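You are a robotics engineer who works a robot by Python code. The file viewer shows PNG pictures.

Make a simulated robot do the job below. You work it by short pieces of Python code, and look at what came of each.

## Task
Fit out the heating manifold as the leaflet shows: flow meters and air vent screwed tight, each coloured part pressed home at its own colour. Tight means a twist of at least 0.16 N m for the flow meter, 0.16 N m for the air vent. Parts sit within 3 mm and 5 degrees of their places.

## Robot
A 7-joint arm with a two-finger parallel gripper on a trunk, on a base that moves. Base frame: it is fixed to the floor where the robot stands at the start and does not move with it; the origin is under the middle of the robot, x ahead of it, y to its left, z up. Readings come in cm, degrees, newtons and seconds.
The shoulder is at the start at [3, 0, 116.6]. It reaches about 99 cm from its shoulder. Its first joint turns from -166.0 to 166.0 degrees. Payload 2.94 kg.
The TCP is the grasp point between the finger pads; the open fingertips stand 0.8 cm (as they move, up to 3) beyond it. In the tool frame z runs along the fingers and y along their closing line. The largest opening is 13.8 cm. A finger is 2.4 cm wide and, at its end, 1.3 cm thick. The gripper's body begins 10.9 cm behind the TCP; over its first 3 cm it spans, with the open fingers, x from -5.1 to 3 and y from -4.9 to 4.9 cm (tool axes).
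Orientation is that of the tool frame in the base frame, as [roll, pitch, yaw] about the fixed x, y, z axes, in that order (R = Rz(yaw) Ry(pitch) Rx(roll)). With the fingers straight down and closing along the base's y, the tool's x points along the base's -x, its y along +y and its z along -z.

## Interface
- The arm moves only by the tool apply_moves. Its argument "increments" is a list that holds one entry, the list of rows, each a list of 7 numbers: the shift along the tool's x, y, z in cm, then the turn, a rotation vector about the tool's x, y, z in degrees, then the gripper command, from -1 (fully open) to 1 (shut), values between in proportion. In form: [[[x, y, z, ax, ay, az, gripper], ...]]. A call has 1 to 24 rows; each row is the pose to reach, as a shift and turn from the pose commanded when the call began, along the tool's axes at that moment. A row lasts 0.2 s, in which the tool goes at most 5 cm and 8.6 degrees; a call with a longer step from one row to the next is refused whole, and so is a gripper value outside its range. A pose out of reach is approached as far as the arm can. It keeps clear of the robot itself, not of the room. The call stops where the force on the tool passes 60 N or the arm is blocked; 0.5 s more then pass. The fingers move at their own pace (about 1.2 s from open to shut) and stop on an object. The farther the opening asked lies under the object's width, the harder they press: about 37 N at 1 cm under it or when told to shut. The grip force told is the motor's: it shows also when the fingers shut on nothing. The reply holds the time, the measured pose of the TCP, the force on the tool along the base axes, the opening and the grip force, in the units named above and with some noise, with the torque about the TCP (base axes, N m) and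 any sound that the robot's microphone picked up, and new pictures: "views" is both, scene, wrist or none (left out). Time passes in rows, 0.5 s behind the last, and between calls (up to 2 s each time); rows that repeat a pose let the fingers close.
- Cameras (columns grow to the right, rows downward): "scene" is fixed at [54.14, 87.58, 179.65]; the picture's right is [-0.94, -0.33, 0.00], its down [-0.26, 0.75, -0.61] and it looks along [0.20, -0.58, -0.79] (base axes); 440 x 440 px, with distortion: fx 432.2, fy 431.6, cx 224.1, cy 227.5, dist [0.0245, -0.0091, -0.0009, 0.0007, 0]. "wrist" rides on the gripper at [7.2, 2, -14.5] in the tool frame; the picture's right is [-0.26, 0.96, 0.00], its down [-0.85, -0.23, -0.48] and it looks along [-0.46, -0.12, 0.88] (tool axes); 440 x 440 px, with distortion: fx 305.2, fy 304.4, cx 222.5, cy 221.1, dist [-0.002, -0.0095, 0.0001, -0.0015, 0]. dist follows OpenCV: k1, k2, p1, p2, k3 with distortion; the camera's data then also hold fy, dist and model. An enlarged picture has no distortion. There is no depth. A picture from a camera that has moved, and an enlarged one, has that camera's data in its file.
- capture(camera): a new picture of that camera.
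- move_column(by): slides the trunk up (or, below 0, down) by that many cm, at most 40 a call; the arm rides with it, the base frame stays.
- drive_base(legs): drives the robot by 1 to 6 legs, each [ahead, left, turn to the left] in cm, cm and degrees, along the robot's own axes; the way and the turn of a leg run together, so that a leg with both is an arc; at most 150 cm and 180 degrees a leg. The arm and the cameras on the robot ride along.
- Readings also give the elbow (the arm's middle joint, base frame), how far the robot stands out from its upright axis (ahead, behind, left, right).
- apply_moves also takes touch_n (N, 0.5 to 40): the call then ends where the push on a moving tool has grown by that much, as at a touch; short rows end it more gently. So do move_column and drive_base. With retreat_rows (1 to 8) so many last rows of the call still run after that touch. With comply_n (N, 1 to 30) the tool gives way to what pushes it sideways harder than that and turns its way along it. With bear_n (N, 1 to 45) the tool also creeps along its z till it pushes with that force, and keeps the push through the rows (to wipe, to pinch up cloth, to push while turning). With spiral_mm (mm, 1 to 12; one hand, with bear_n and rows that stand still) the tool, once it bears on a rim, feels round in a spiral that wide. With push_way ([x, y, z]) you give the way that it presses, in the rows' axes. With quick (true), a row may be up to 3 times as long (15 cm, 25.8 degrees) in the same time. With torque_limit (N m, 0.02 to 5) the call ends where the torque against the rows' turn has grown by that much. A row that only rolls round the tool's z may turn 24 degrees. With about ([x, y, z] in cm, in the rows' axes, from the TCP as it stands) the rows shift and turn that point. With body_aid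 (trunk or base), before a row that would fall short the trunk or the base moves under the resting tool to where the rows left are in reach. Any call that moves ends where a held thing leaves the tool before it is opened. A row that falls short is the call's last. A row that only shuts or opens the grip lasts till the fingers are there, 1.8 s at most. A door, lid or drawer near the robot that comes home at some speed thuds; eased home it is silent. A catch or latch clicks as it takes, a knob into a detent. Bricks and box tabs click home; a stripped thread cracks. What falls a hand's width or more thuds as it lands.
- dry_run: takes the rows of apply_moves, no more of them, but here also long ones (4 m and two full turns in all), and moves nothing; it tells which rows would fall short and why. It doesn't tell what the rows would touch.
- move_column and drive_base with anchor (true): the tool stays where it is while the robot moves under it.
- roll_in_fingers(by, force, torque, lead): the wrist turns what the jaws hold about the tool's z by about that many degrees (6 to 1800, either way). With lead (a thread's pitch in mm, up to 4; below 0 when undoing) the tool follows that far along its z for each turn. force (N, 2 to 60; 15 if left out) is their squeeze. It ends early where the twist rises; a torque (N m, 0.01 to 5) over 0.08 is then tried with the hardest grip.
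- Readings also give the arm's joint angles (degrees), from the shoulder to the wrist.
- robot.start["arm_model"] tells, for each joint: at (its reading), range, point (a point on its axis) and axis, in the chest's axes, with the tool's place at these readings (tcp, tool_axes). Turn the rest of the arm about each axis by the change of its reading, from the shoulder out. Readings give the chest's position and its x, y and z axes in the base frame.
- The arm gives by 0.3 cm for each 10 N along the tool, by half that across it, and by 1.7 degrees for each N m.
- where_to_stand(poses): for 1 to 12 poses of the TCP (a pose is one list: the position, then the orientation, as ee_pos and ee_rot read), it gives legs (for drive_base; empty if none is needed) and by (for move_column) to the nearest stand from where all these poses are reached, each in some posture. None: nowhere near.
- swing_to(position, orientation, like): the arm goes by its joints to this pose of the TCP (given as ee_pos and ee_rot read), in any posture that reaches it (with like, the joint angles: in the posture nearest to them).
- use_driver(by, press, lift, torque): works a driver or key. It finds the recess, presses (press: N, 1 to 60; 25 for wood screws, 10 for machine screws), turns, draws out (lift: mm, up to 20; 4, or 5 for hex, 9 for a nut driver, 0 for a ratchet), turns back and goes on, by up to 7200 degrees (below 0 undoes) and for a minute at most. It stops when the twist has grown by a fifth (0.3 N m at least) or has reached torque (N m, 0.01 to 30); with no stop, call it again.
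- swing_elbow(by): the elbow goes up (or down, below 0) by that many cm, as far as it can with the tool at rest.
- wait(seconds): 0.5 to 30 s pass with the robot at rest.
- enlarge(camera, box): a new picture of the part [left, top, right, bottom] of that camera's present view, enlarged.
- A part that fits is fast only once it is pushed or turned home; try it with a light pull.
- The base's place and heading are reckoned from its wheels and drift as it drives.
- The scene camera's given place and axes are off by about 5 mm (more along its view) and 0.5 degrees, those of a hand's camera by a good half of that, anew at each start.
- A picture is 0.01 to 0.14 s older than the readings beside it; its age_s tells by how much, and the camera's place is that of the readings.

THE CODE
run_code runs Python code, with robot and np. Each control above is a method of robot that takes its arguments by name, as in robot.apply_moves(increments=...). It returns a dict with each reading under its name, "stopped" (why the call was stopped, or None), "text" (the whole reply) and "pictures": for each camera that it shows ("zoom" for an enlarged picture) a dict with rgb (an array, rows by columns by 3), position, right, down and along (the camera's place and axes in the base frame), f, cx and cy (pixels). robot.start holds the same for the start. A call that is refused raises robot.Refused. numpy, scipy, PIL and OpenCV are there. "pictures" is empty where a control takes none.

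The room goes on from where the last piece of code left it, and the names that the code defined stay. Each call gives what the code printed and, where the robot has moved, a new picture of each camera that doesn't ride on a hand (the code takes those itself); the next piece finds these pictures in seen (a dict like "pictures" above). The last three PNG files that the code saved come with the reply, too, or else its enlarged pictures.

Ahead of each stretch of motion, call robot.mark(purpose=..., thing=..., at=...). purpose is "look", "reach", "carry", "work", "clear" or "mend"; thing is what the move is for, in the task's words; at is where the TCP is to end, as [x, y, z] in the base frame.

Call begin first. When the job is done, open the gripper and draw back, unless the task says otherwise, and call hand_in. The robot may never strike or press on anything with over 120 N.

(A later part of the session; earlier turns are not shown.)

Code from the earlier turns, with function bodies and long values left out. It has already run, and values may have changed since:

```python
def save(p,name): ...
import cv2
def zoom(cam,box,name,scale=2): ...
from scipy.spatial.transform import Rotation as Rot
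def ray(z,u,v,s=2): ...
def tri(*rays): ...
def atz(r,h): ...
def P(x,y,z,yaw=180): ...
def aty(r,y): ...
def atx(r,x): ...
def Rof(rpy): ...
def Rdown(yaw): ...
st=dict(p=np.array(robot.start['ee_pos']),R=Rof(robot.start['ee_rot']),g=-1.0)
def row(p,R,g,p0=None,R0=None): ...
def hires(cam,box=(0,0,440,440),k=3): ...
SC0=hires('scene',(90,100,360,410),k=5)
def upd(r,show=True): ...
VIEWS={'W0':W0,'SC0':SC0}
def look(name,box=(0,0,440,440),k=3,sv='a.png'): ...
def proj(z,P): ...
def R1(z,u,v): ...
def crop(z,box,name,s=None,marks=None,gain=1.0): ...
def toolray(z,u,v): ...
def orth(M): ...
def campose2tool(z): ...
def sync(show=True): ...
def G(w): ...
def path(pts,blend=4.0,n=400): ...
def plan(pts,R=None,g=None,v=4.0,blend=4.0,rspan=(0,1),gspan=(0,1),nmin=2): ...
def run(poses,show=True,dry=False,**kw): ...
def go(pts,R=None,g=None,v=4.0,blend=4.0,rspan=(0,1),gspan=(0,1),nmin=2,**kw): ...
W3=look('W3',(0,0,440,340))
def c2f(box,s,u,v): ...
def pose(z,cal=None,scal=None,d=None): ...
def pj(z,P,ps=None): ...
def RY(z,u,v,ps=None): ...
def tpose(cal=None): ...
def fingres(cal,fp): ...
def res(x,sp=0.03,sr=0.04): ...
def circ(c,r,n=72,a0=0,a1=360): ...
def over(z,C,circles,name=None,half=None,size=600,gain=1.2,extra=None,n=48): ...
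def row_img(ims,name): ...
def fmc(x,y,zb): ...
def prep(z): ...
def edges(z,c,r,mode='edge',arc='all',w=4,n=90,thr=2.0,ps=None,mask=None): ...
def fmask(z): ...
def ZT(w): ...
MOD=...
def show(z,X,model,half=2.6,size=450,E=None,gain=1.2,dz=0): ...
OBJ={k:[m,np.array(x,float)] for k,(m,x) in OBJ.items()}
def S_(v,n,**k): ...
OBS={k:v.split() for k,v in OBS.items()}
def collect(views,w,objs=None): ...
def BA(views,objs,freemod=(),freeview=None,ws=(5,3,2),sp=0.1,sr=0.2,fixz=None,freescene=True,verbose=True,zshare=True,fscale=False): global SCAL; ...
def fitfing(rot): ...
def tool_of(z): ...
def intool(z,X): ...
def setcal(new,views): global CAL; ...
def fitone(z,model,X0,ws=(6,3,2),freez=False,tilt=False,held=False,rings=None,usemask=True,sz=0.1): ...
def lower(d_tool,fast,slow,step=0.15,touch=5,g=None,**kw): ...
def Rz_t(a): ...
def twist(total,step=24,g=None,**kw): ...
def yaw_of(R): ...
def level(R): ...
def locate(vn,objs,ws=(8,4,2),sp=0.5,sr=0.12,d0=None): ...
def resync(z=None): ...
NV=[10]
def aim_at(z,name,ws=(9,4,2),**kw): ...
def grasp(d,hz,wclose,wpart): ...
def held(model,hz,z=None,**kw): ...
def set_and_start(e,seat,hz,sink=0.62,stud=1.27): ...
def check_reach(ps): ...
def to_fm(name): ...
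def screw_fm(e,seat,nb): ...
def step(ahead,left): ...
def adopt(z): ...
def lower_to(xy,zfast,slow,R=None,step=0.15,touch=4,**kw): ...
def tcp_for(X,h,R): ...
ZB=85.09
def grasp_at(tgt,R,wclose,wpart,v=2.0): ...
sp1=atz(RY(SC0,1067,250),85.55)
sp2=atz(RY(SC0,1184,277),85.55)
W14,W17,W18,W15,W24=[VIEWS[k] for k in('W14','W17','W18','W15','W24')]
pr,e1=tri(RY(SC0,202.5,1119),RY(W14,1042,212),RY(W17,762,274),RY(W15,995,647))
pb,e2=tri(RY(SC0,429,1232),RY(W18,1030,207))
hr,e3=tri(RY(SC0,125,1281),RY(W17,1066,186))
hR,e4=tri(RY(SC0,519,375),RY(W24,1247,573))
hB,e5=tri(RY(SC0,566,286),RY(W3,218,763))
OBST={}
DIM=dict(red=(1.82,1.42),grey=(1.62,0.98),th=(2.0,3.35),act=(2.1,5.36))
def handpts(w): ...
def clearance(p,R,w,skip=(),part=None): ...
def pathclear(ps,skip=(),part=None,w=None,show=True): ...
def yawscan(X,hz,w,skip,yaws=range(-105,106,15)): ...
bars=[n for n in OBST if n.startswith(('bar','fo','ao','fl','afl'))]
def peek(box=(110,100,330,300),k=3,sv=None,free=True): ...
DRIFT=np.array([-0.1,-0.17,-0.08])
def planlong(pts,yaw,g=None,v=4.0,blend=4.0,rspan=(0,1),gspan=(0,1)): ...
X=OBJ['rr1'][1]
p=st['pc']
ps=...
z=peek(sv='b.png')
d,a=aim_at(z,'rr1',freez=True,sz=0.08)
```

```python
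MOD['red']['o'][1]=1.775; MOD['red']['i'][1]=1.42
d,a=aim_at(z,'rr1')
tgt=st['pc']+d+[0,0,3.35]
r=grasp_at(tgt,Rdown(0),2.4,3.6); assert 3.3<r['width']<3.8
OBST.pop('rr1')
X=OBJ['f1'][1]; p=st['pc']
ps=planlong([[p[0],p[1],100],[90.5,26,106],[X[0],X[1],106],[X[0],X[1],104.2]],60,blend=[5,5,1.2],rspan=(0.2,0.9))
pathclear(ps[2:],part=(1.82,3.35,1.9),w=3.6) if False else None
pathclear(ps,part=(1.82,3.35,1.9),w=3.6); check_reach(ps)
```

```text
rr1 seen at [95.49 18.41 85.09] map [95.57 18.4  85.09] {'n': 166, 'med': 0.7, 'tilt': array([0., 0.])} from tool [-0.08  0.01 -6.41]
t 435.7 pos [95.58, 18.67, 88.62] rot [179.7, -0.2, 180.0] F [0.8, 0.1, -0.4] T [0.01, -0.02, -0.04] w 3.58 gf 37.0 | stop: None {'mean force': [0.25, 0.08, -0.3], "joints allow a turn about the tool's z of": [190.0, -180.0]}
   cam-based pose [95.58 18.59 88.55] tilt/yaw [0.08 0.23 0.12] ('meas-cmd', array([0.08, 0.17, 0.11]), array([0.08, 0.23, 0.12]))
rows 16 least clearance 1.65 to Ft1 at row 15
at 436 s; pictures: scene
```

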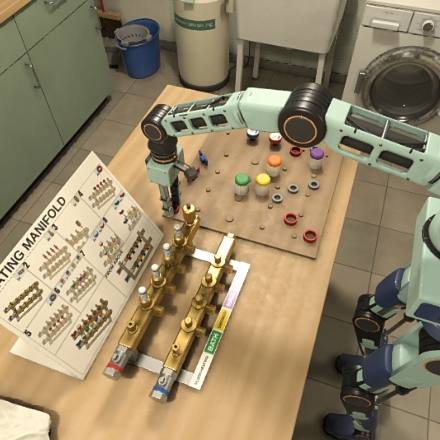

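```python
robot.mark(purpose='carry',thing='red ring',at=[X[0],X[1],X[2]+3.35])
run(ps)
z=peek((40,60,400,300),sv='b.png')
h,a=held('red',3.35,z)
row_img([a,cv2.resize(S_(z['name'],'F1',half=3.5),(600,600)),cv2.resize(S_(z['name'],'F2',half=3.5),(600,600))],'a.png')
```

```text
t 439.4 pos [86.65, 51.33, 104.36] rot [179.9, 0.2, -120.1] F [-0.4, -0.3, -0.1] T [0.01, 0.01, -0.01] w 3.58 gf 36.7 | stop: None {"joints allow a turn about the tool's z of": [220.0, -150.0]}
   cam-based pose [ 86.62  51.37 104.32] tilt/yaw [ 0.09 -0.25 59.93] ('meas-cmd', array([0.12, 0.25, 0.12]), array([ 0.26, -0.04, -0.07]))
W26 (719, 1077, 3) cam in tool [  7.19   2.   -14.45] rot [-28.43   0.01 105.22] spread [0. 0. 0.]
held [0.01 0.01 3.35] {'n': 128, 'med': 0.63, 'tilt': array([-0.,  0.])}
at 439 s; pictures: scene, b.png, a.png
```

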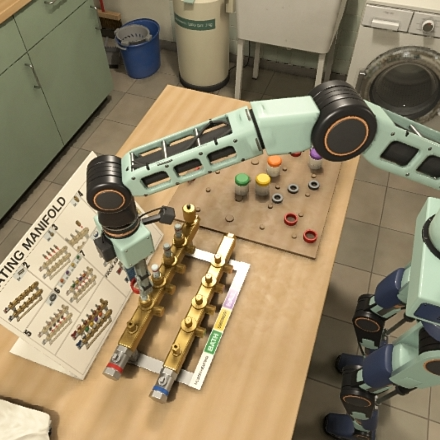

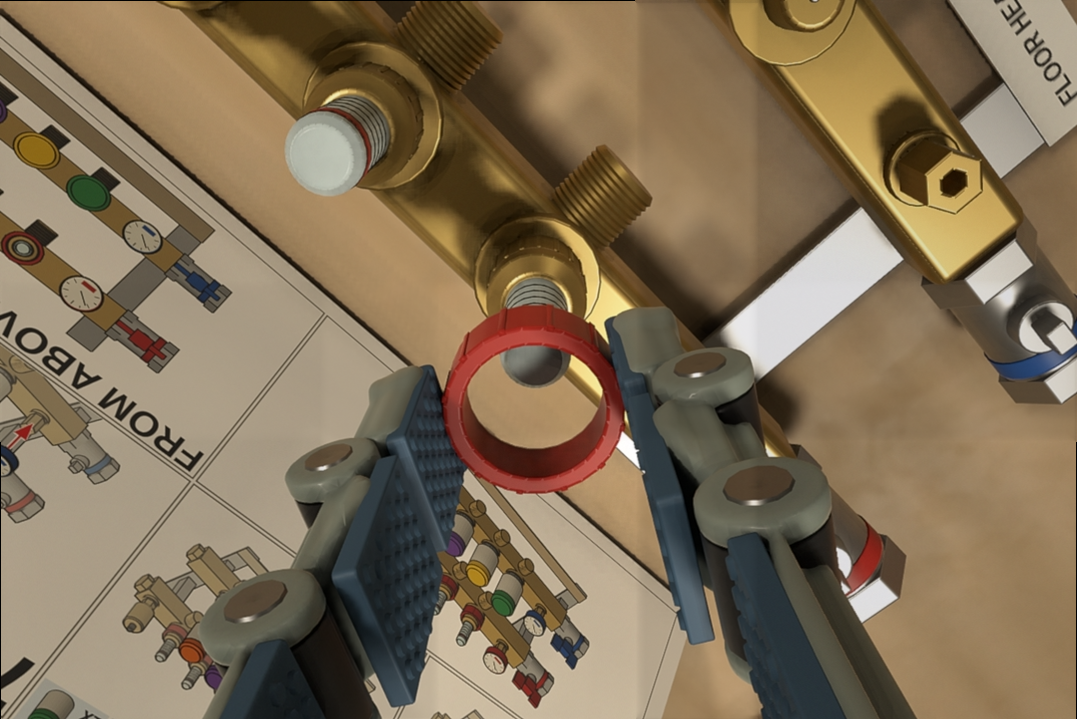

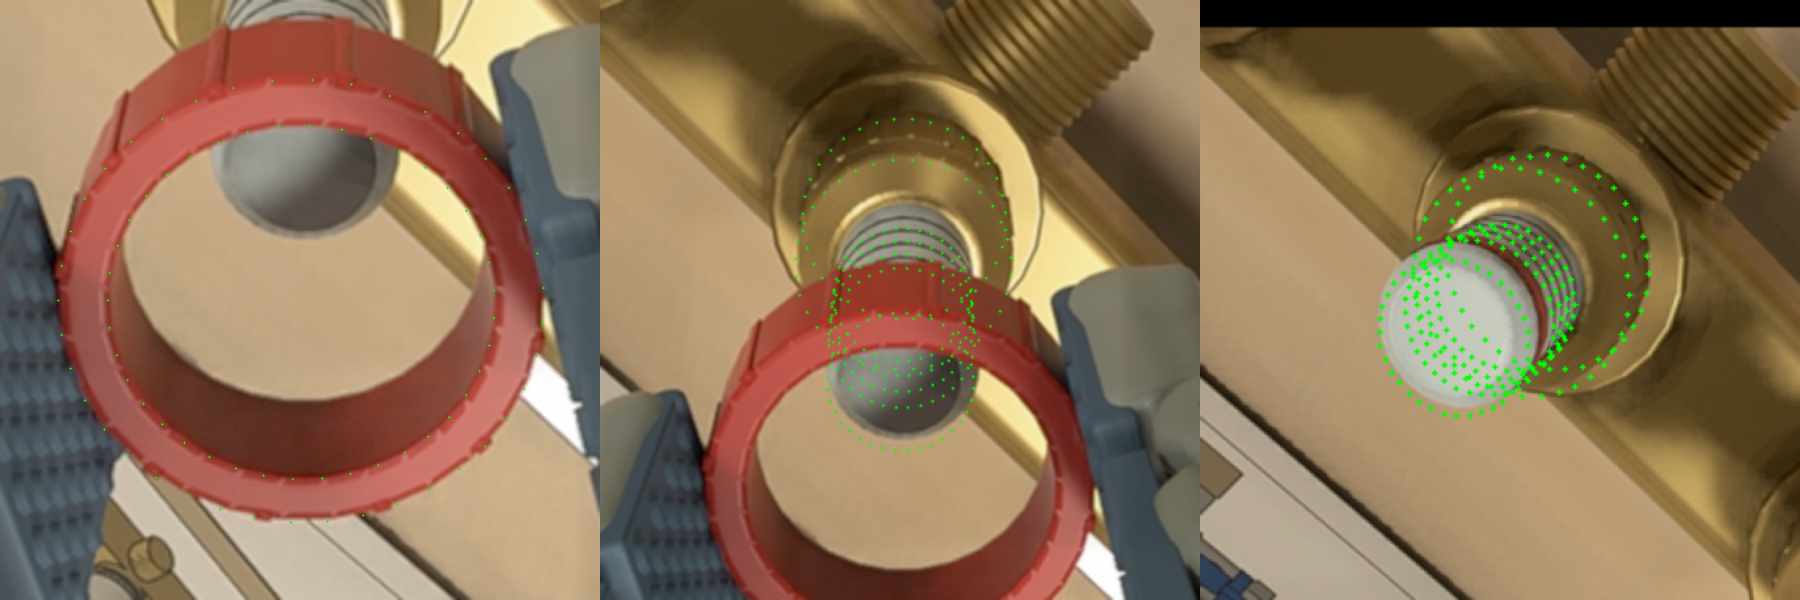

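```python
def addmask(z,h,r,height,ri=None):
    m0=fmask(z); ps=tpose(); sh=z['rgb'].shape[:2]
    def disc(zz,rr):
        m=np.zeros(sh,np.uint8); cv2.fillConvexPoly(m,pj(z,circ([h[0],h[1],zz],rr,48),ps).round().astype(np.int32),1); return m>0
    m=np.zeros(sh,np.uint8); cv2.fillConvexPoly(m,cv2.convexHull(np.vstack([pj(z,circ([h[0],h[1],zz],r,48),ps) for zz in(h[2],h[2]-height)]).round().astype(np.int32)),1); m=m>0
    if ri: m&=~(disc(h[2],ri)&disc(h[2]-height,ri))
    z['mask']=m0|(cv2.dilate(m.astype(np.uint8),np.ones((7,7),np.uint8))>0)
addmask(z,h,1.82,1.43,1.42)
locate(z['name'],'F1 F2 f1 f2',ws=(6,3,2)); adopt(z)
Xf,info,a=fitone(z,'fm',OBJ['F1'][1],ws=(3,2)); print(Xf,info,OBJ['F1'][1])
T=tcp_for([Xf[0],Xf[1],X[2]],h,level(st['Rc'])); print(T,st['pc'])
r=lower_to(T,T[2]+0.7,1.0,step=0.12,touch=5); gap=st['pc'][2]-T[2]; print('gap',gap); print(r['text'])
```

```text
W26 [-0.04 -0.2  -0.07  0.09 -0.14 -0.14] med 0.27
  tool by sight [ 86.58  51.17 104.25] tilt [ 0.34 -0.19] yaw 59.79
[86.5  51.13 93.51] {'n': 138, 'med': 0.21, 'tilt': array([ 0., -0.])} [86.5  51.12 93.51]
[86.52 51.13 96.83] [ 86.58  51.17 104.25]
t 444.5 pos [86.36, 51.26, 97.0] rot [-179.6, -0.2, -120.1] F [0.1, -0.9, -0.1] T [-0.02, 0.03, 0.01] w 3.58 gf 37.0 | stop: stopped in row 23: the force on the tool changed by as much as was asked; the commanded pose now lies on the row's line, as far along as the tool got {"joints allow a turn about the tool's z of": [220.0, -160.0], 'stopped in row 23': "the force on the tool changed by as much as was asked; the commanded pose now lies on the row's line, as far along as the tool got"}
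   cam-based pose [86.46 51.22 97.  ] tilt/yaw [-0.29  0.21 59.85] ('meas-cmd', array([-0.06,  0.09,  0.48]), array([-0.32, -0.15,  0.05]))
gap 0.17654848724039596
t: 444.5
ee_pos: [86.36, 51.26, 97.0]
ee_rot: [-179.6, -0.2, -120.1]
ft_force: [0.1, -0.9, -0.1]
ft_torque: [-0.02, 0.03, 0.01]
width: 3.58
gripper_force: 37.0
joint angles: [-21.4, 60.9, 10.2, 55.3, -10.2, 64.6, -28.7]
elbow: [57.55, 34.71, 136.26]
joints allow a turn about the tool's z of: [220.0, -160.0]
trunk travel left (down, up): [-43.7, 1.7]
robot x, y, heading: [24.38, 22.05, 0.4]
stands out: [68.0, 28.3, 34.1, 28.3]
chest position: [24.15, 21.83, 121.69]
chest axes: [[1.0, 0.0065, 0.0], [-0.0065, 1.0, 0.0], [0.0, 0.0, 1.0]]
stopped in row 23: the force on the tool changed by as much as was asked; the commanded pose now lies on the row's line, as far along as the tool got
at 444 s; pictures: scene
```

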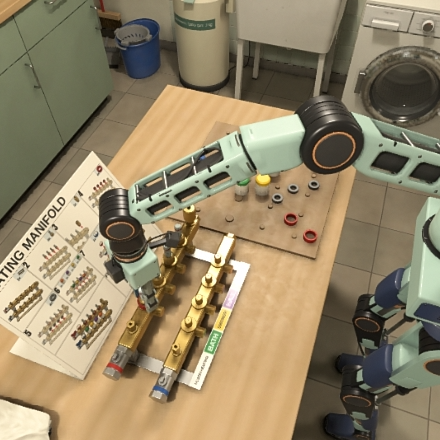

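```python
def where(objs,h,mask=None,box=(40,60,400,300),sv='b.png',model=None):
    z=peek(box,sv=sv,free=False)
    if mask: addmask(z,h,*mask)
    locate(z['name'],objs,ws=(7,4,2)); p,R=tool_of(z)
    if model: h2,a=held(model,h[2],z); row_img([a],'a.png')
    print('part base',p+R@h); return z
z=where('F2 f2',h,(1.82,1.43,1.42),model='red')
robot.mark(purpose='work',thing='red ring',at=list(T))
def press(n,rows=5,show=True,**kw):
    p=st['pc'].copy(); R=st['Rc']
    r=upd(robot.apply_moves(increments=[[[0,0,0,0,0,0,st['g']]]*rows],bear_n=n,**kw),show); sync(show)
    st['pc']=np.array([p[0],p[1],(st['pm'][2]+r['ee_pos'][2])/2+DRIFT[2]]); return r
r=press(20,rows=6); print(r['text'])
z=where('F2 f2',h,(1.82,1.43,1.42),model='red')
```

```text
W27 (719, 1077, 3) cam in tool [  7.18   1.83 -14.51] rot [-28.34   0.11 105.3 ] spread [0. 0. 0.]
W27 [-0.02 -0.16 -0.05  0.07 -0.01 -0.  ] med 0.28
  tool by sight [86.44 51.06 96.96] tilt [-0.25 -0.16] yaw 59.85
Traceback (most recent call last):
  File "code60", line 6, in where
    if model: h2,a=held(model,h[2],z); row_img([a],'a.png')
                   ~~~~^^^^^^^^^^^^^^
  File "code39", line 8, in held
    z=z or peek(); h,info,a=fitone(z,model,[0,0,hz],held=True,**kw); print('held',h,info); return h,a
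                            ~~~~~~^^^^^^^^^^^^^^^^^^^^^^^^^^^^^^^^^
  File "code31", line 25, in fitone
    s=least_squares(f,np.r_[X,tl]); X,tl=s.x[:3],s.x[3:]
  File "code31", line 22, in f
    rr=np.concatenate([((pj(z,np.array([0,0,h])+r*u,PS(x[:3],x[3:]))-e)*nn).sum(1) for h,r,u,nn,e in E if len(u)])
ValueError: need at least one array to concatenate
at 444 s; pictures: b.png
```

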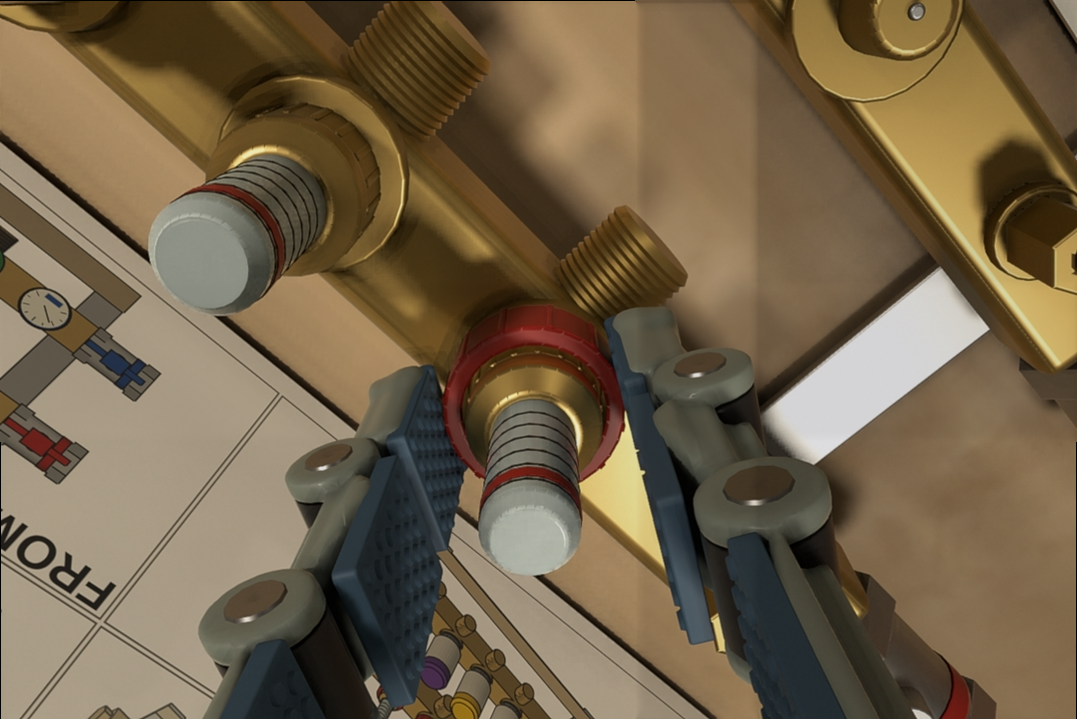

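```python
def where(objs,h,mask=None,box=(40,60,400,300),sv='b.png',model=None):
    z=peek(box,sv=sv,free=False); h2=h
    if model: h2,a=held(model,h[2],z); row_img([a],'a.png')
    if mask: addmask(z,h,*mask)
    locate(z['name'],objs,ws=(7,4,2)); p,R=tool_of(z)
    print('part base',p+R@h2); return z
def press(n,rows=5,show=True,**kw):
    p=st['pc'].copy(); R=st['Rc']
    r=upd(robot.apply_moves(increments=[[[0,0,0,0,0,0,st['g']]]*rows],bear_n=n,**kw),show); sync(show)
    st['pc']=np.array([p[0],p[1],(st['pm'][2]+r['ee_pos'][2])/2+DRIFT[2]]); return r
robot.mark(purpose='work',thing='red ring',at=list(T))
r=press(20,rows=6); print(r['text'])
z=where('F2 f2',h,(1.82,1.43,1.42),model='red')
```

```text
t 445.9 pos [86.37, 51.25, 96.97] rot [-179.7, 0.1, -120.0] F [-2.8, -1.6, 20.1] T [-0.07, -0.01, -0.14] w 3.58 gf 37.5 | stop: None {'mean force': [-1.67, -1.02, 15.96], "joints allow a turn about the tool's z of": [220.0, -160.0]}
   cam-based pose [86.44 51.24 96.99] tilt/yaw [-0.23 -0.13 60.18] ('meas-cmd', array([-0.08,  0.12, -0.01]), array([-0.  , -0.26,  0.38]))
t: 445.9
ee_pos: [86.37, 51.25, 96.97]
ee_rot: [-179.7, 0.1, -120.0]
ft_force: [-2.8, -1.6, 20.1]
mean force: [-1.67, -1.02, 15.96]
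ft_torque: [-0.07, -0.01, -0.14]
width: 3.58
gripper_force: 37.5
joint angles: [-21.3, 61.3, 10.3, 54.7, -10.2, 64.6, -29.0]
elbow: [57.77, 34.74, 136.09]
joints allow a turn about the tool's z of: [220.0, -160.0]
trunk travel left (down, up): [-43.7, 1.7]
robot x, y, heading: [24.38, 22.05, 0.4]
stands out: [68.0, 28.3, 34.1, 28.3]
chest position: [24.06, 21.84, 121.57]
chest axes: [[1.0, 0.0065, 0.0024], [-0.0065, 1.0, 0.0011], [-0.0024, -0.0011, 1.0]]
W28 (719, 1077, 3) cam in tool [  7.19   1.86 -14.52] rot [-28.39   0.08 105.07] spread [0. 0. 0.]
held [-0.01 -0.    3.35] {'n': 107, 'med': 0.77, 'tilt': array([-0.,  0.])}
W28 [-0.01 -0.19 -0.08  0.06 -0.02 -0.  ] med 0.27
  tool by sight [86.43 51.05 96.92] tilt [ 0.07 -0.29] yaw 60.18
part base [86.45 51.06 93.57]
at 446 s; pictures: scene, b.png, a.png
```

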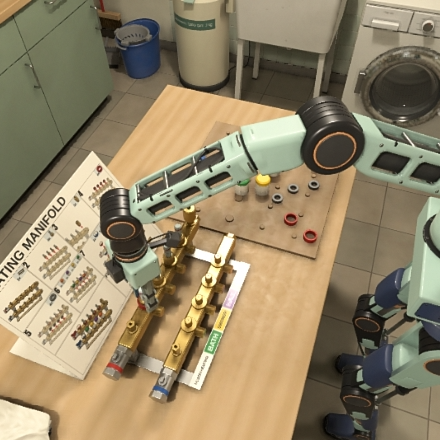

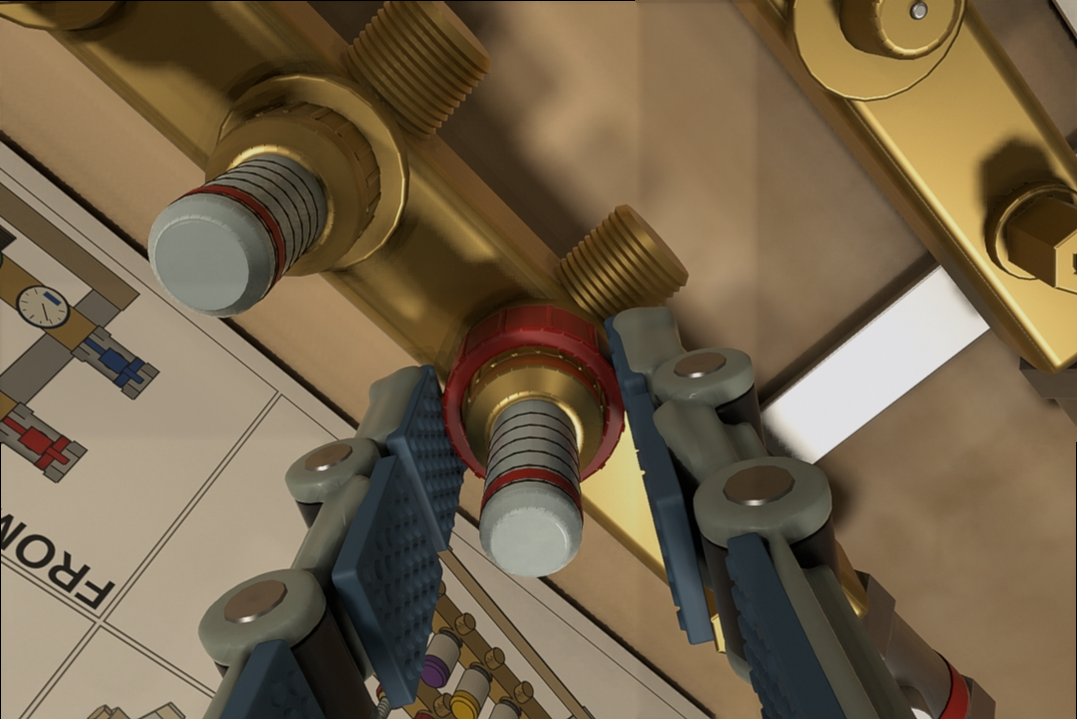

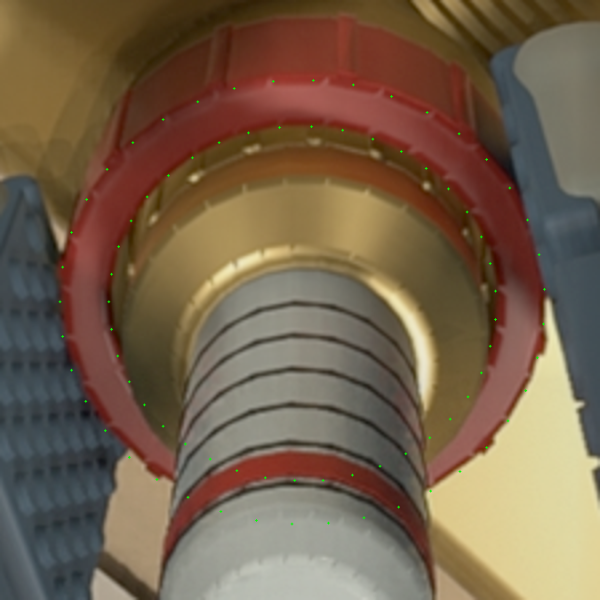

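```python
def rel(dz_list,g=None,show=True,**kw):
    """rows straight up (base z) from the commanded pose"""
    g=st['g'] if g is None else g
    r=upd(robot.apply_moves(increments=[[[0,0,-float(d),0,0,0,g] for d in dz_list]],**kw),show); st['g']=g; sync(show); return r
r=rel([0.3,0.6,0.8,0.8,0.8])
z=where('F2 f2',h,(1.82,1.43,1.42),model='red')
Z=hires('scene',(105,255,178,328),k=6); crop(Z,(0,0,440,440),'c.png',2)
```

```text
t 447.0 pos [86.39, 51.25, 96.97] rot [-179.8, 0.1, -119.6] F [-1.1, -2.0, 6.7] T [0.0, -0.07, -0.03] w 3.58 gf 36.8 | stop: None {'mean force': [-1.08, -0.47, 6.28], "joints allow a turn about the tool's z of": [220.0, -160.0]}
   cam-based pose [86.61 51.24 96.98] tilt/yaw [-0.26 -0.05 60.38] ('meas-cmd', array([0.09, 0.11, 0.07]), array([-0.09, -0.25,  0.59]))
W29 (719, 1077, 3) cam in tool [  7.09   1.78 -14.51] rot [-28.35  -0.07 105.27] spread [0. 0. 0.]
held [-0.01 -0.01  3.35] {'n': 98, 'med': 0.73, 'tilt': array([-0.,  0.])}
W29 [-0.15 -0.19 -0.04  0.03  0.04 -0.  ] med 0.26
  tool by sight [86.46 51.05 96.93] tilt [-0.05 -0.21] yaw 60.38
part base [86.48 51.05 93.58]
at 447 s; pictures: scene, b.png, a.png, c.png
```

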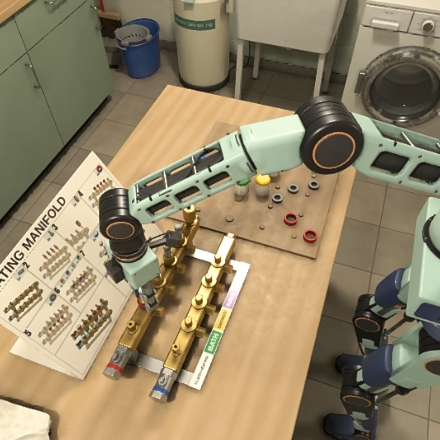

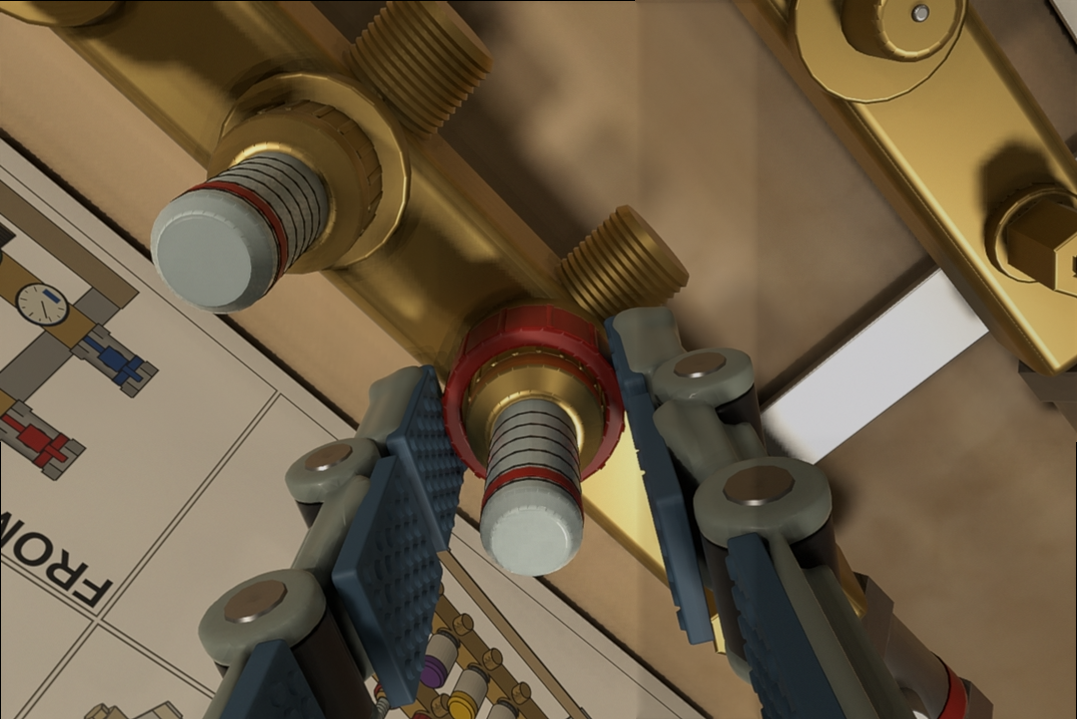

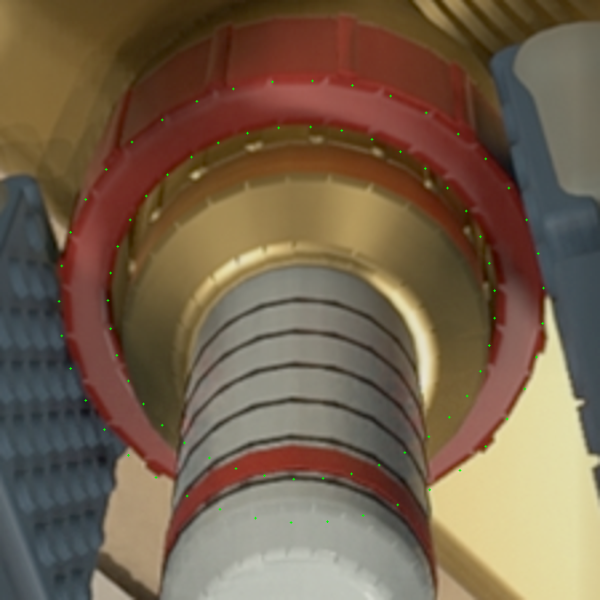

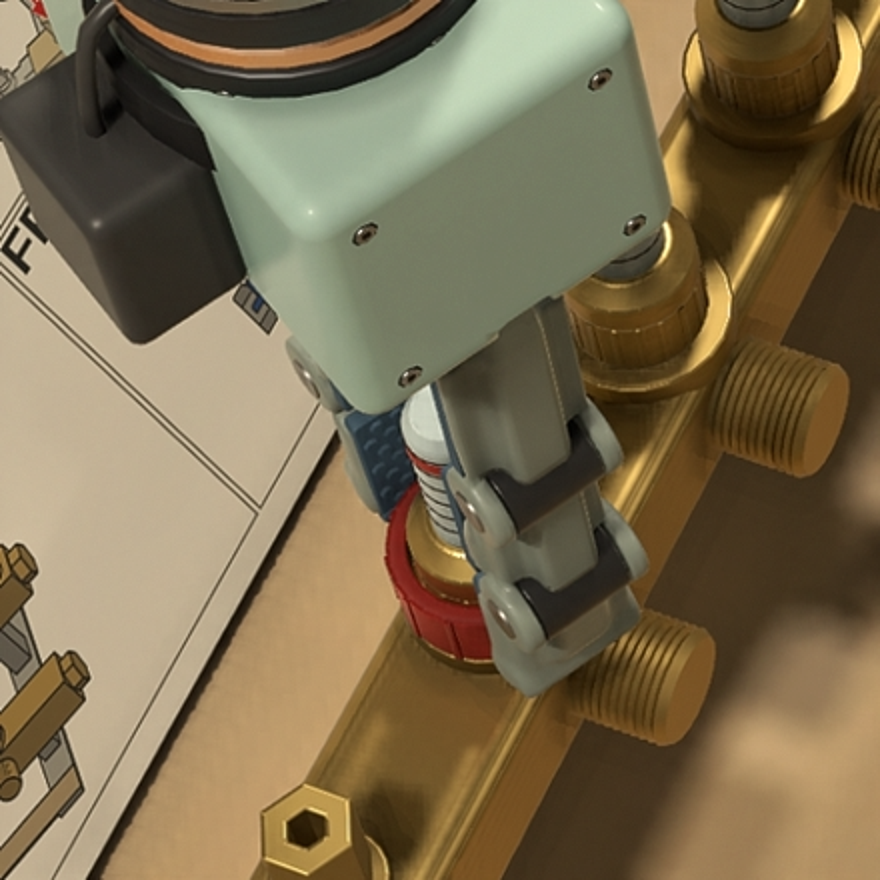

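```python
r=rel([0.3,0.6,0.6,0.6,0.6])
z=where('F2 f2',h,(1.82,1.43,1.42),model='red')
```

```text
t 448.1 pos [86.3, 51.35, 97.28] rot [179.9, -0.2, -119.7] F [0.0, 0.3, -0.2] T [0.01, 0.0, 0.03] w 3.58 gf 36.2 | stop: None {'mean force': [-0.01, 0.04, 0.02], "joints allow a turn about the tool's z of": [220.0, -160.0]}
   cam-based pose [86.4  51.39 97.22] tilt/yaw [ 0.01  0.2  60.41] ('meas-cmd', array([-0.11,  0.26,  0.32]), array([-0.17,  0.11,  0.62]))
W30 (719, 1077, 3) cam in tool [  7.12   1.9  -14.44] rot [-28.4   -0.09 105.14] spread [0. 0. 0.]
held [-0.01 -0.02  3.35] {'n': 113, 'med': 0.79, 'tilt': array([0., 0.])}
W30 [ 0.03 -0.24 -0.59  0.04 -0.05  0.  ] med 0.2
  tool by sight [86.43 51.15 96.64] tilt [-0.14  0.06] yaw 60.41
part base [86.45 51.15 93.29]
at 448 s; pictures: scene, b.png, a.png
```

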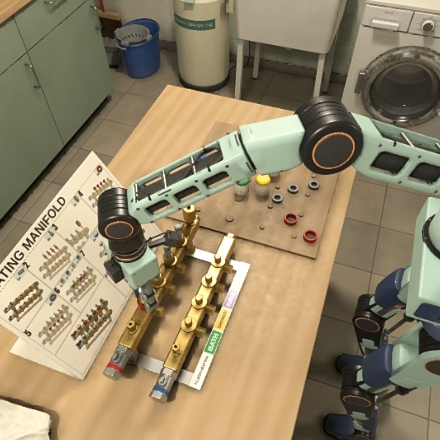

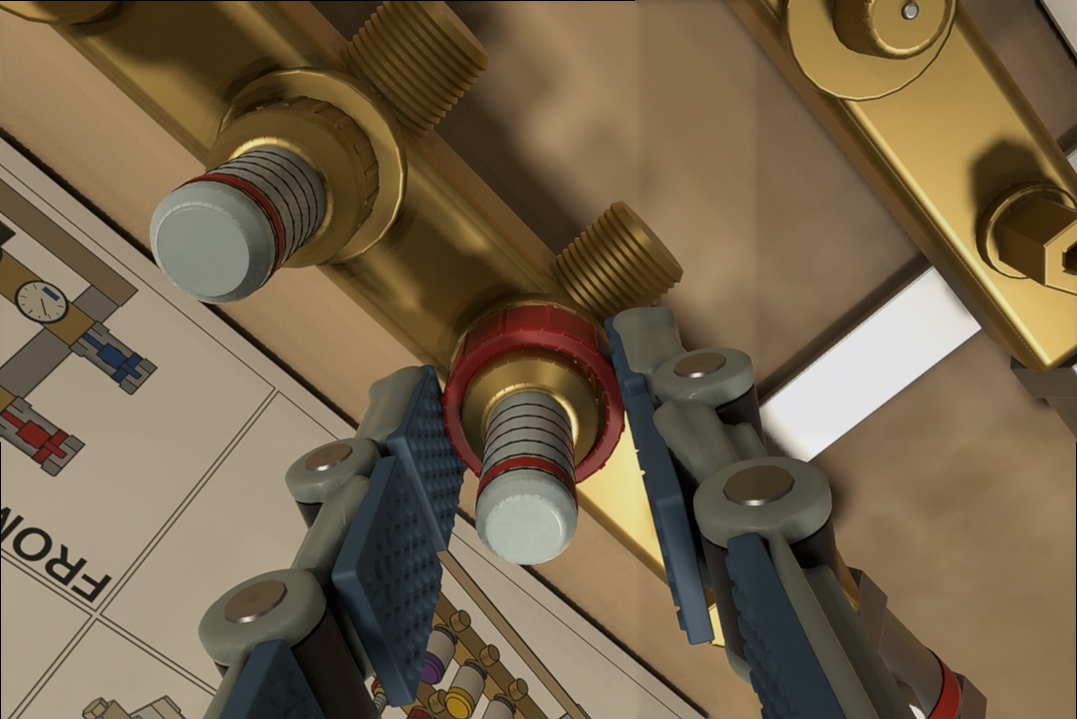

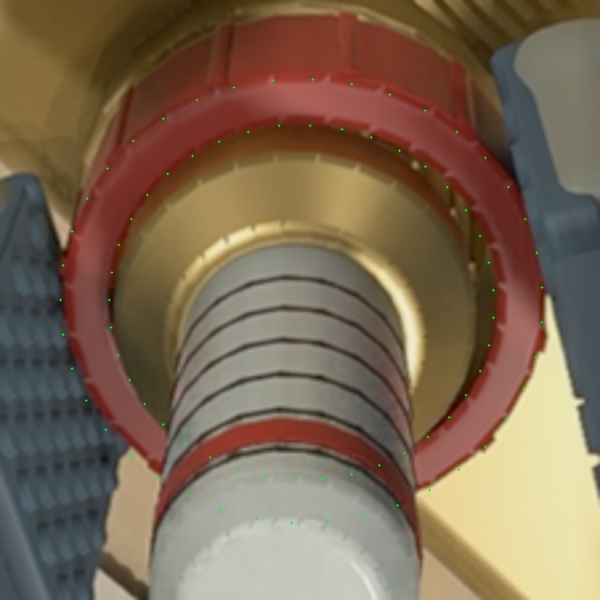

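```python
r=press(38,rows=10); print(r['text'])
z=where('F2 f2',h,(1.82,1.43,1.42),model='red')
```

```text
t 450.3 pos [86.47, 51.38, 96.34] rot [-179.7, 0.5, -119.9] F [-5.4, -1.4, 37.1] T [0.01, 0.18, -0.11] w 3.58 gf 36.2 | stop: None {'mean force': [-3.97, -1.04, 24.59], "joints allow a turn about the tool's z of": [220.0, -160.0]}
   cam-based pose [86.56 51.32 96.33] tilt/yaw [-0.23 -0.62 60.09] ('meas-cmd', array([ 0.04,  0.19, -0.58]), array([ 0.42, -0.51,  0.29]))
t: 450.3
ee_pos: [86.47, 51.38, 96.34]
ee_rot: [-179.7, 0.5, -119.9]
ft_force: [-5.4, -1.4, 37.1]
mean force: [-3.97, -1.04, 24.59]
ft_torque: [0.01, 0.18, -0.11]
width: 3.58
gripper_force: 36.2
joint angles: [-21.3, 62.3, 10.3, 54.3, -10.2, 63.7, -29.0]
elbow: [57.95, 34.94, 135.45]
joints allow a turn about the tool's z of: [220.0, -160.0]
trunk travel left (down, up): [-43.7, 1.7]
robot x, y, heading: [24.38, 22.05, 0.4]
stands out: [68.0, 28.3, 34.1, 28.3]
chest position: [23.8, 21.77, 121.68]
chest axes: [[1.0, 0.0065, 0.0043], [-0.0065, 1.0, 0.0019], [-0.0043, -0.0019, 1.0]]
W31 (719, 1077, 3) cam in tool [  7.24   1.84 -14.47] rot [-28.48   0.1  105.26] spread [0. 0. 0.]
held [-0.01 -0.05  3.35] {'n': 55, 'med': 0.81, 'tilt': array([0., 0.])}
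W31 [-0.05 -0.13 -0.15  0.03 -0.06 -0.  ] med 0.25
  tool by sight [86.51 51.19 96.17] tilt [ 0.46 -0.57] yaw 60.09
part base [86.6  51.2  92.82]
at 450 s; pictures: scene, b.png, a.png
```

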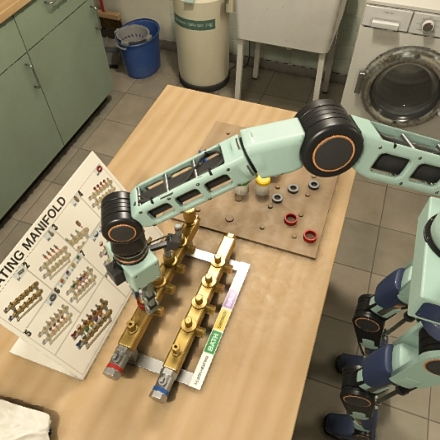

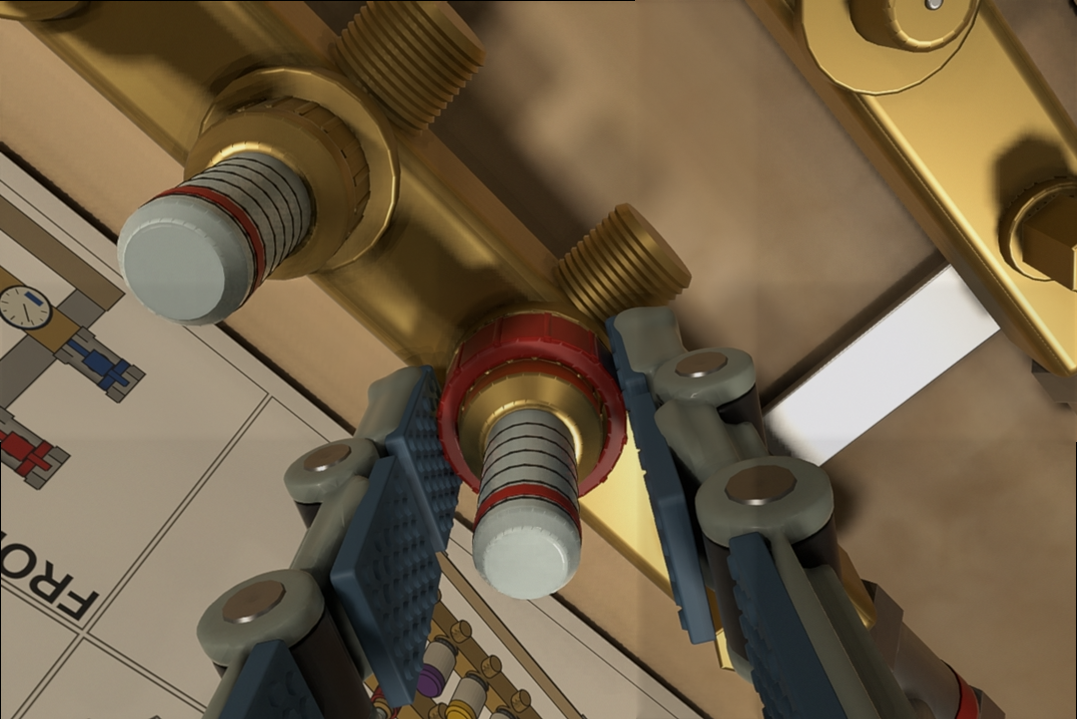

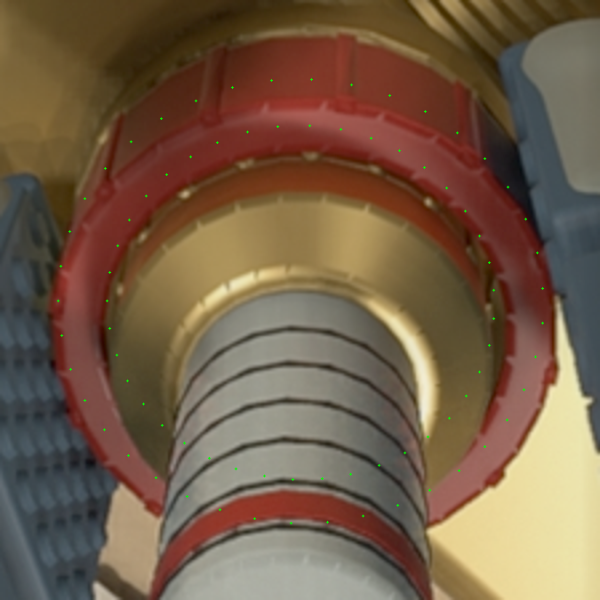

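```python
r=rel([0.6,1.2,1.8,2.2,2.35,2.35,2.35,2.35])
hh=h.copy(); hh[2]=2.68
z=where('F2 f2',hh,(1.82,1.43,1.42),model='red')
```

```text
t 452.0 pos [86.49, 51.4, 96.34] rot [-179.7, 0.1, -119.9] F [1.7, 1.7, -0.6] T [0.05, -0.28, -0.17] w 3.58 gf 36.8 | stop: None {'mean force': [1.71, 2.16, -0.43], "joints allow a turn about the tool's z of": [220.0, -160.0]}
   cam-based pose [86.65 51.4  96.3 ] tilt/yaw [-0.39 -0.11 60.04] ('meas-cmd', array([0.14, 0.28, 0.04]), array([-0.1 , -0.39,  0.24]))
W32 (719, 1077, 3) cam in tool [  7.12   1.85 -14.45] rot [-28.41  -0.08 105.31] spread [0. 0. 0.]
held [ 0.02 -0.02  2.68] {'n': 95, 'med': 0.6, 'tilt': array([0., 0.])}
W32 [-0.14 -0.19 -0.11  0.01 -0.01 -0.  ] med 0.26
  tool by sight [86.52 51.21 96.19] tilt [-0.09 -0.4 ] yaw 60.04
part base [86.54 51.18 93.51]
at 452 s; pictures: scene, b.png, a.png
```

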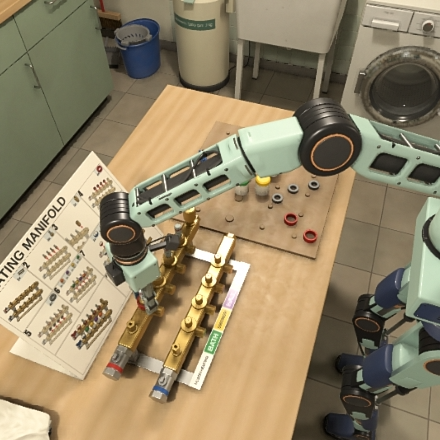

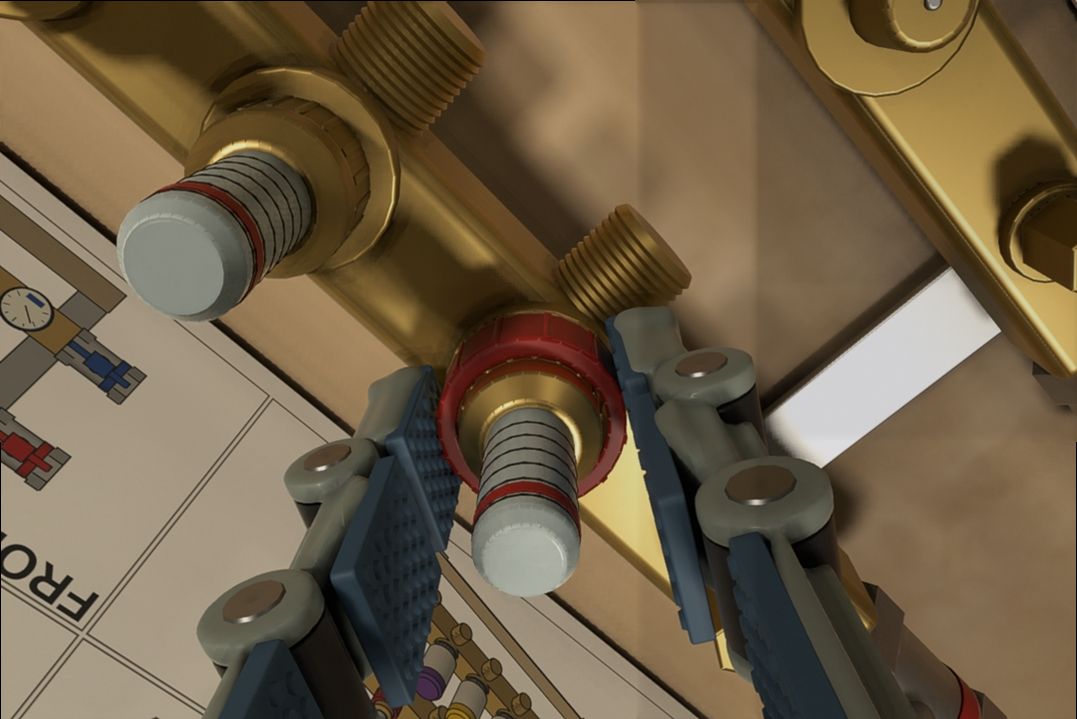

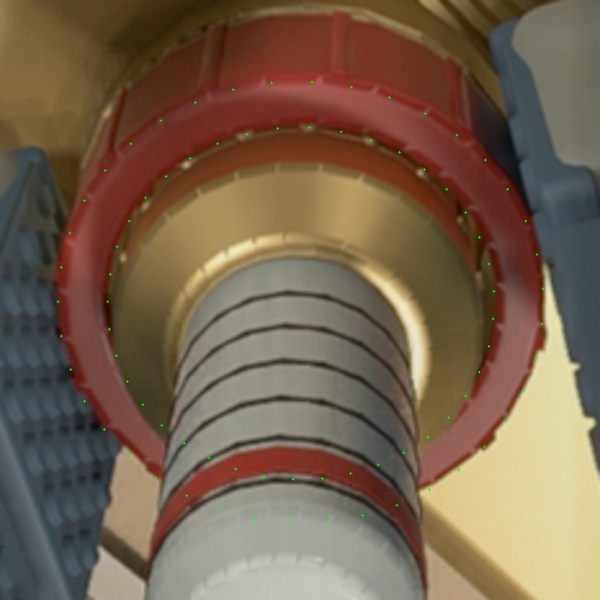

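```python
r=rel([0.25,0.25,0.25,0.25])
z=where('F2 f2',hh,(1.82,1.43,1.42),model='red')
```

```text
t 452.9 pos [86.49, 51.4, 96.35] rot [-179.8, 0.0, -119.9] F [2.4, 3.0, -5.0] T [0.07, -0.29, -0.19] w 3.58 gf 36.9 | stop: None {'mean force': [2.13, 3.06, -4.65], "joints allow a turn about the tool's z of": [220.0, -160.0]}
   cam-based pose [86.52 51.44 96.25] tilt/yaw [-0.2   0.01 60.08] ('meas-cmd', array([ 0.01,  0.31, -0.01]), array([-0.1 , -0.17,  0.28]))
W33 (719, 1077, 3) cam in tool [  7.15   1.95 -14.4 ] rot [-28.38  -0.   105.27] spread [0. 0. 0.]
held [ 0.02 -0.02  2.68] {'n': 103, 'med': 0.61, 'tilt': array([ 0., -0.])}
W33 [-0.02 -0.22 -0.5  -0.01 -0.03 -0.  ] med 0.24
  tool by sight [86.5  51.21 95.75] tilt [-0.12 -0.2 ] yaw 60.08
part base [86.51 51.18 93.07]
at 453 s; pictures: scene, b.png, a.png
```

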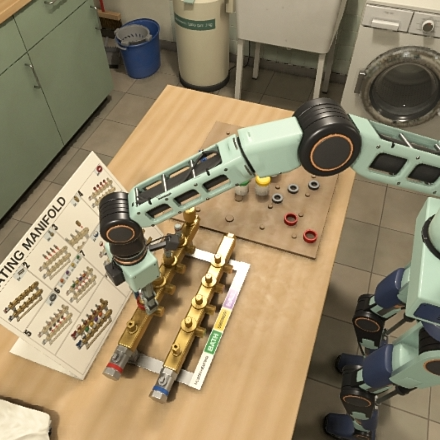

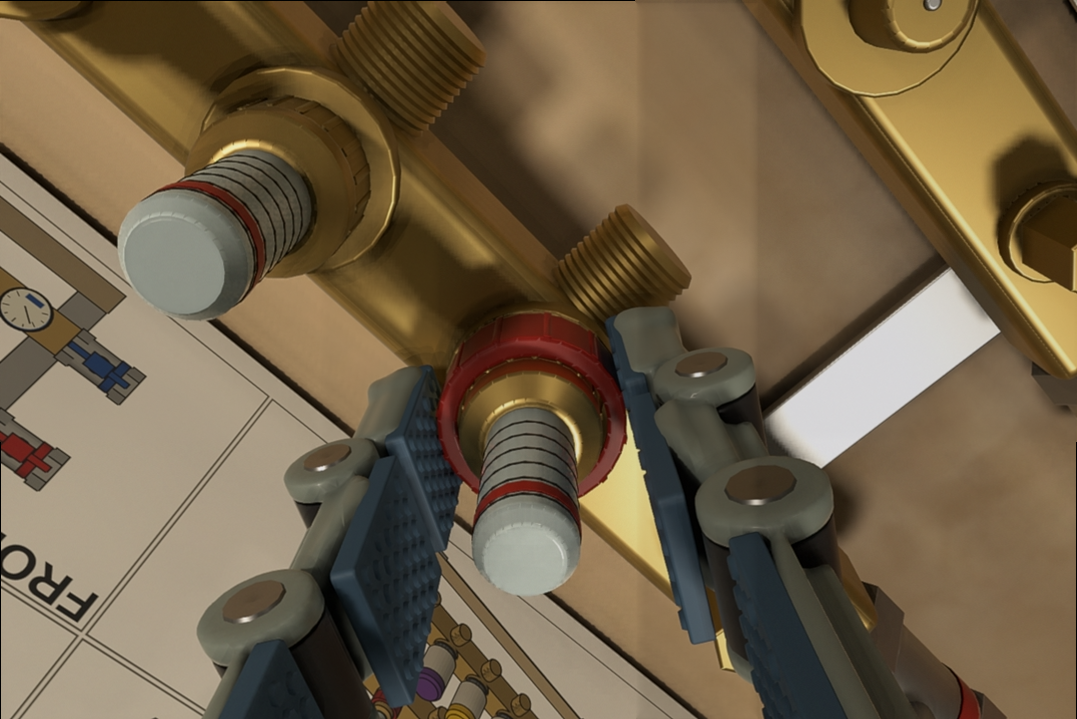

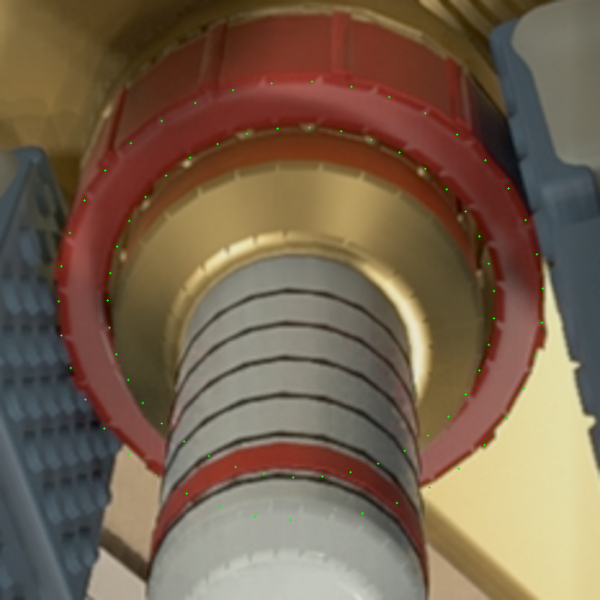

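```python
gC=G(2.4); gO=G(4.2)
r=upd(robot.apply_moves(increments=[[[0,0,0.2,0,0,0,gC],[0,0,0.2,0,0,0,gO],[0,0,-0.55,0,0,0,gO],[0,0,-0.55,0,0,0,gO],[0,0,-0.55,0,0,0,gC],[0,0,-0.55,0,0,0,gC]]])); sync()
hh[2]=3.45
z=where('F2 f2',hh,(1.82,1.43,1.42),model='red')
r=rel([0.25,0.25,0.25,0.25])
```

```text
t 455.0 pos [86.4, 51.23, 97.15] rot [179.9, -0.3, -120.0] F [0.4, 0.0, -0.1] T [-0.03, 0.01, -0.05] w 3.58 gf 36.7 | stop: None {'mean force': [0.0, -0.11, 0.22], "joints allow a turn about the tool's z of": [220.0, -160.0]}
   cam-based pose [86.51 51.37 97.11] tilt/yaw [ 0.16  0.33 60.14] ('meas-cmd', array([-0.01,  0.24,  0.86]), array([-0.21,  0.3 ,  0.35]))
W34 (719, 1077, 3) cam in tool [  7.03   1.9  -14.47] rot [-28.34   0.05 105.11] spread [0. 0. 0.]
held [-0.05  0.    3.45] {'n': 102, 'med': 0.74, 'tilt': array([-0.,  0.])}
W34 [-0.07 -0.24 -0.07  0.08 -0.02 -0.  ] med 0.27
  tool by sight [86.44 51.13 97.04] tilt [-0.13  0.28] yaw 60.14
part base [86.45 51.17 93.59]
t 455.9 pos [86.41, 51.41, 97.36] rot [179.9, -0.3, -120.0] F [-0.3, 0.1, 0.5] T [-0.01, 0.02, 0.0] w 3.58 gf 37.1 | stop: None {'mean force': [0.23, 0.32, 0.24], "joints allow a turn about the tool's z of": [220.0, -160.0]}
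   cam-based pose [86.42 51.28 97.27] tilt/yaw [ 0.06  0.32 60.02] ('meas-cmd', array([-0.09,  0.15,  1.02]), array([-0.24,  0.21,  0.23]))
at 456 s; pictures: scene, b.png, a.png
```

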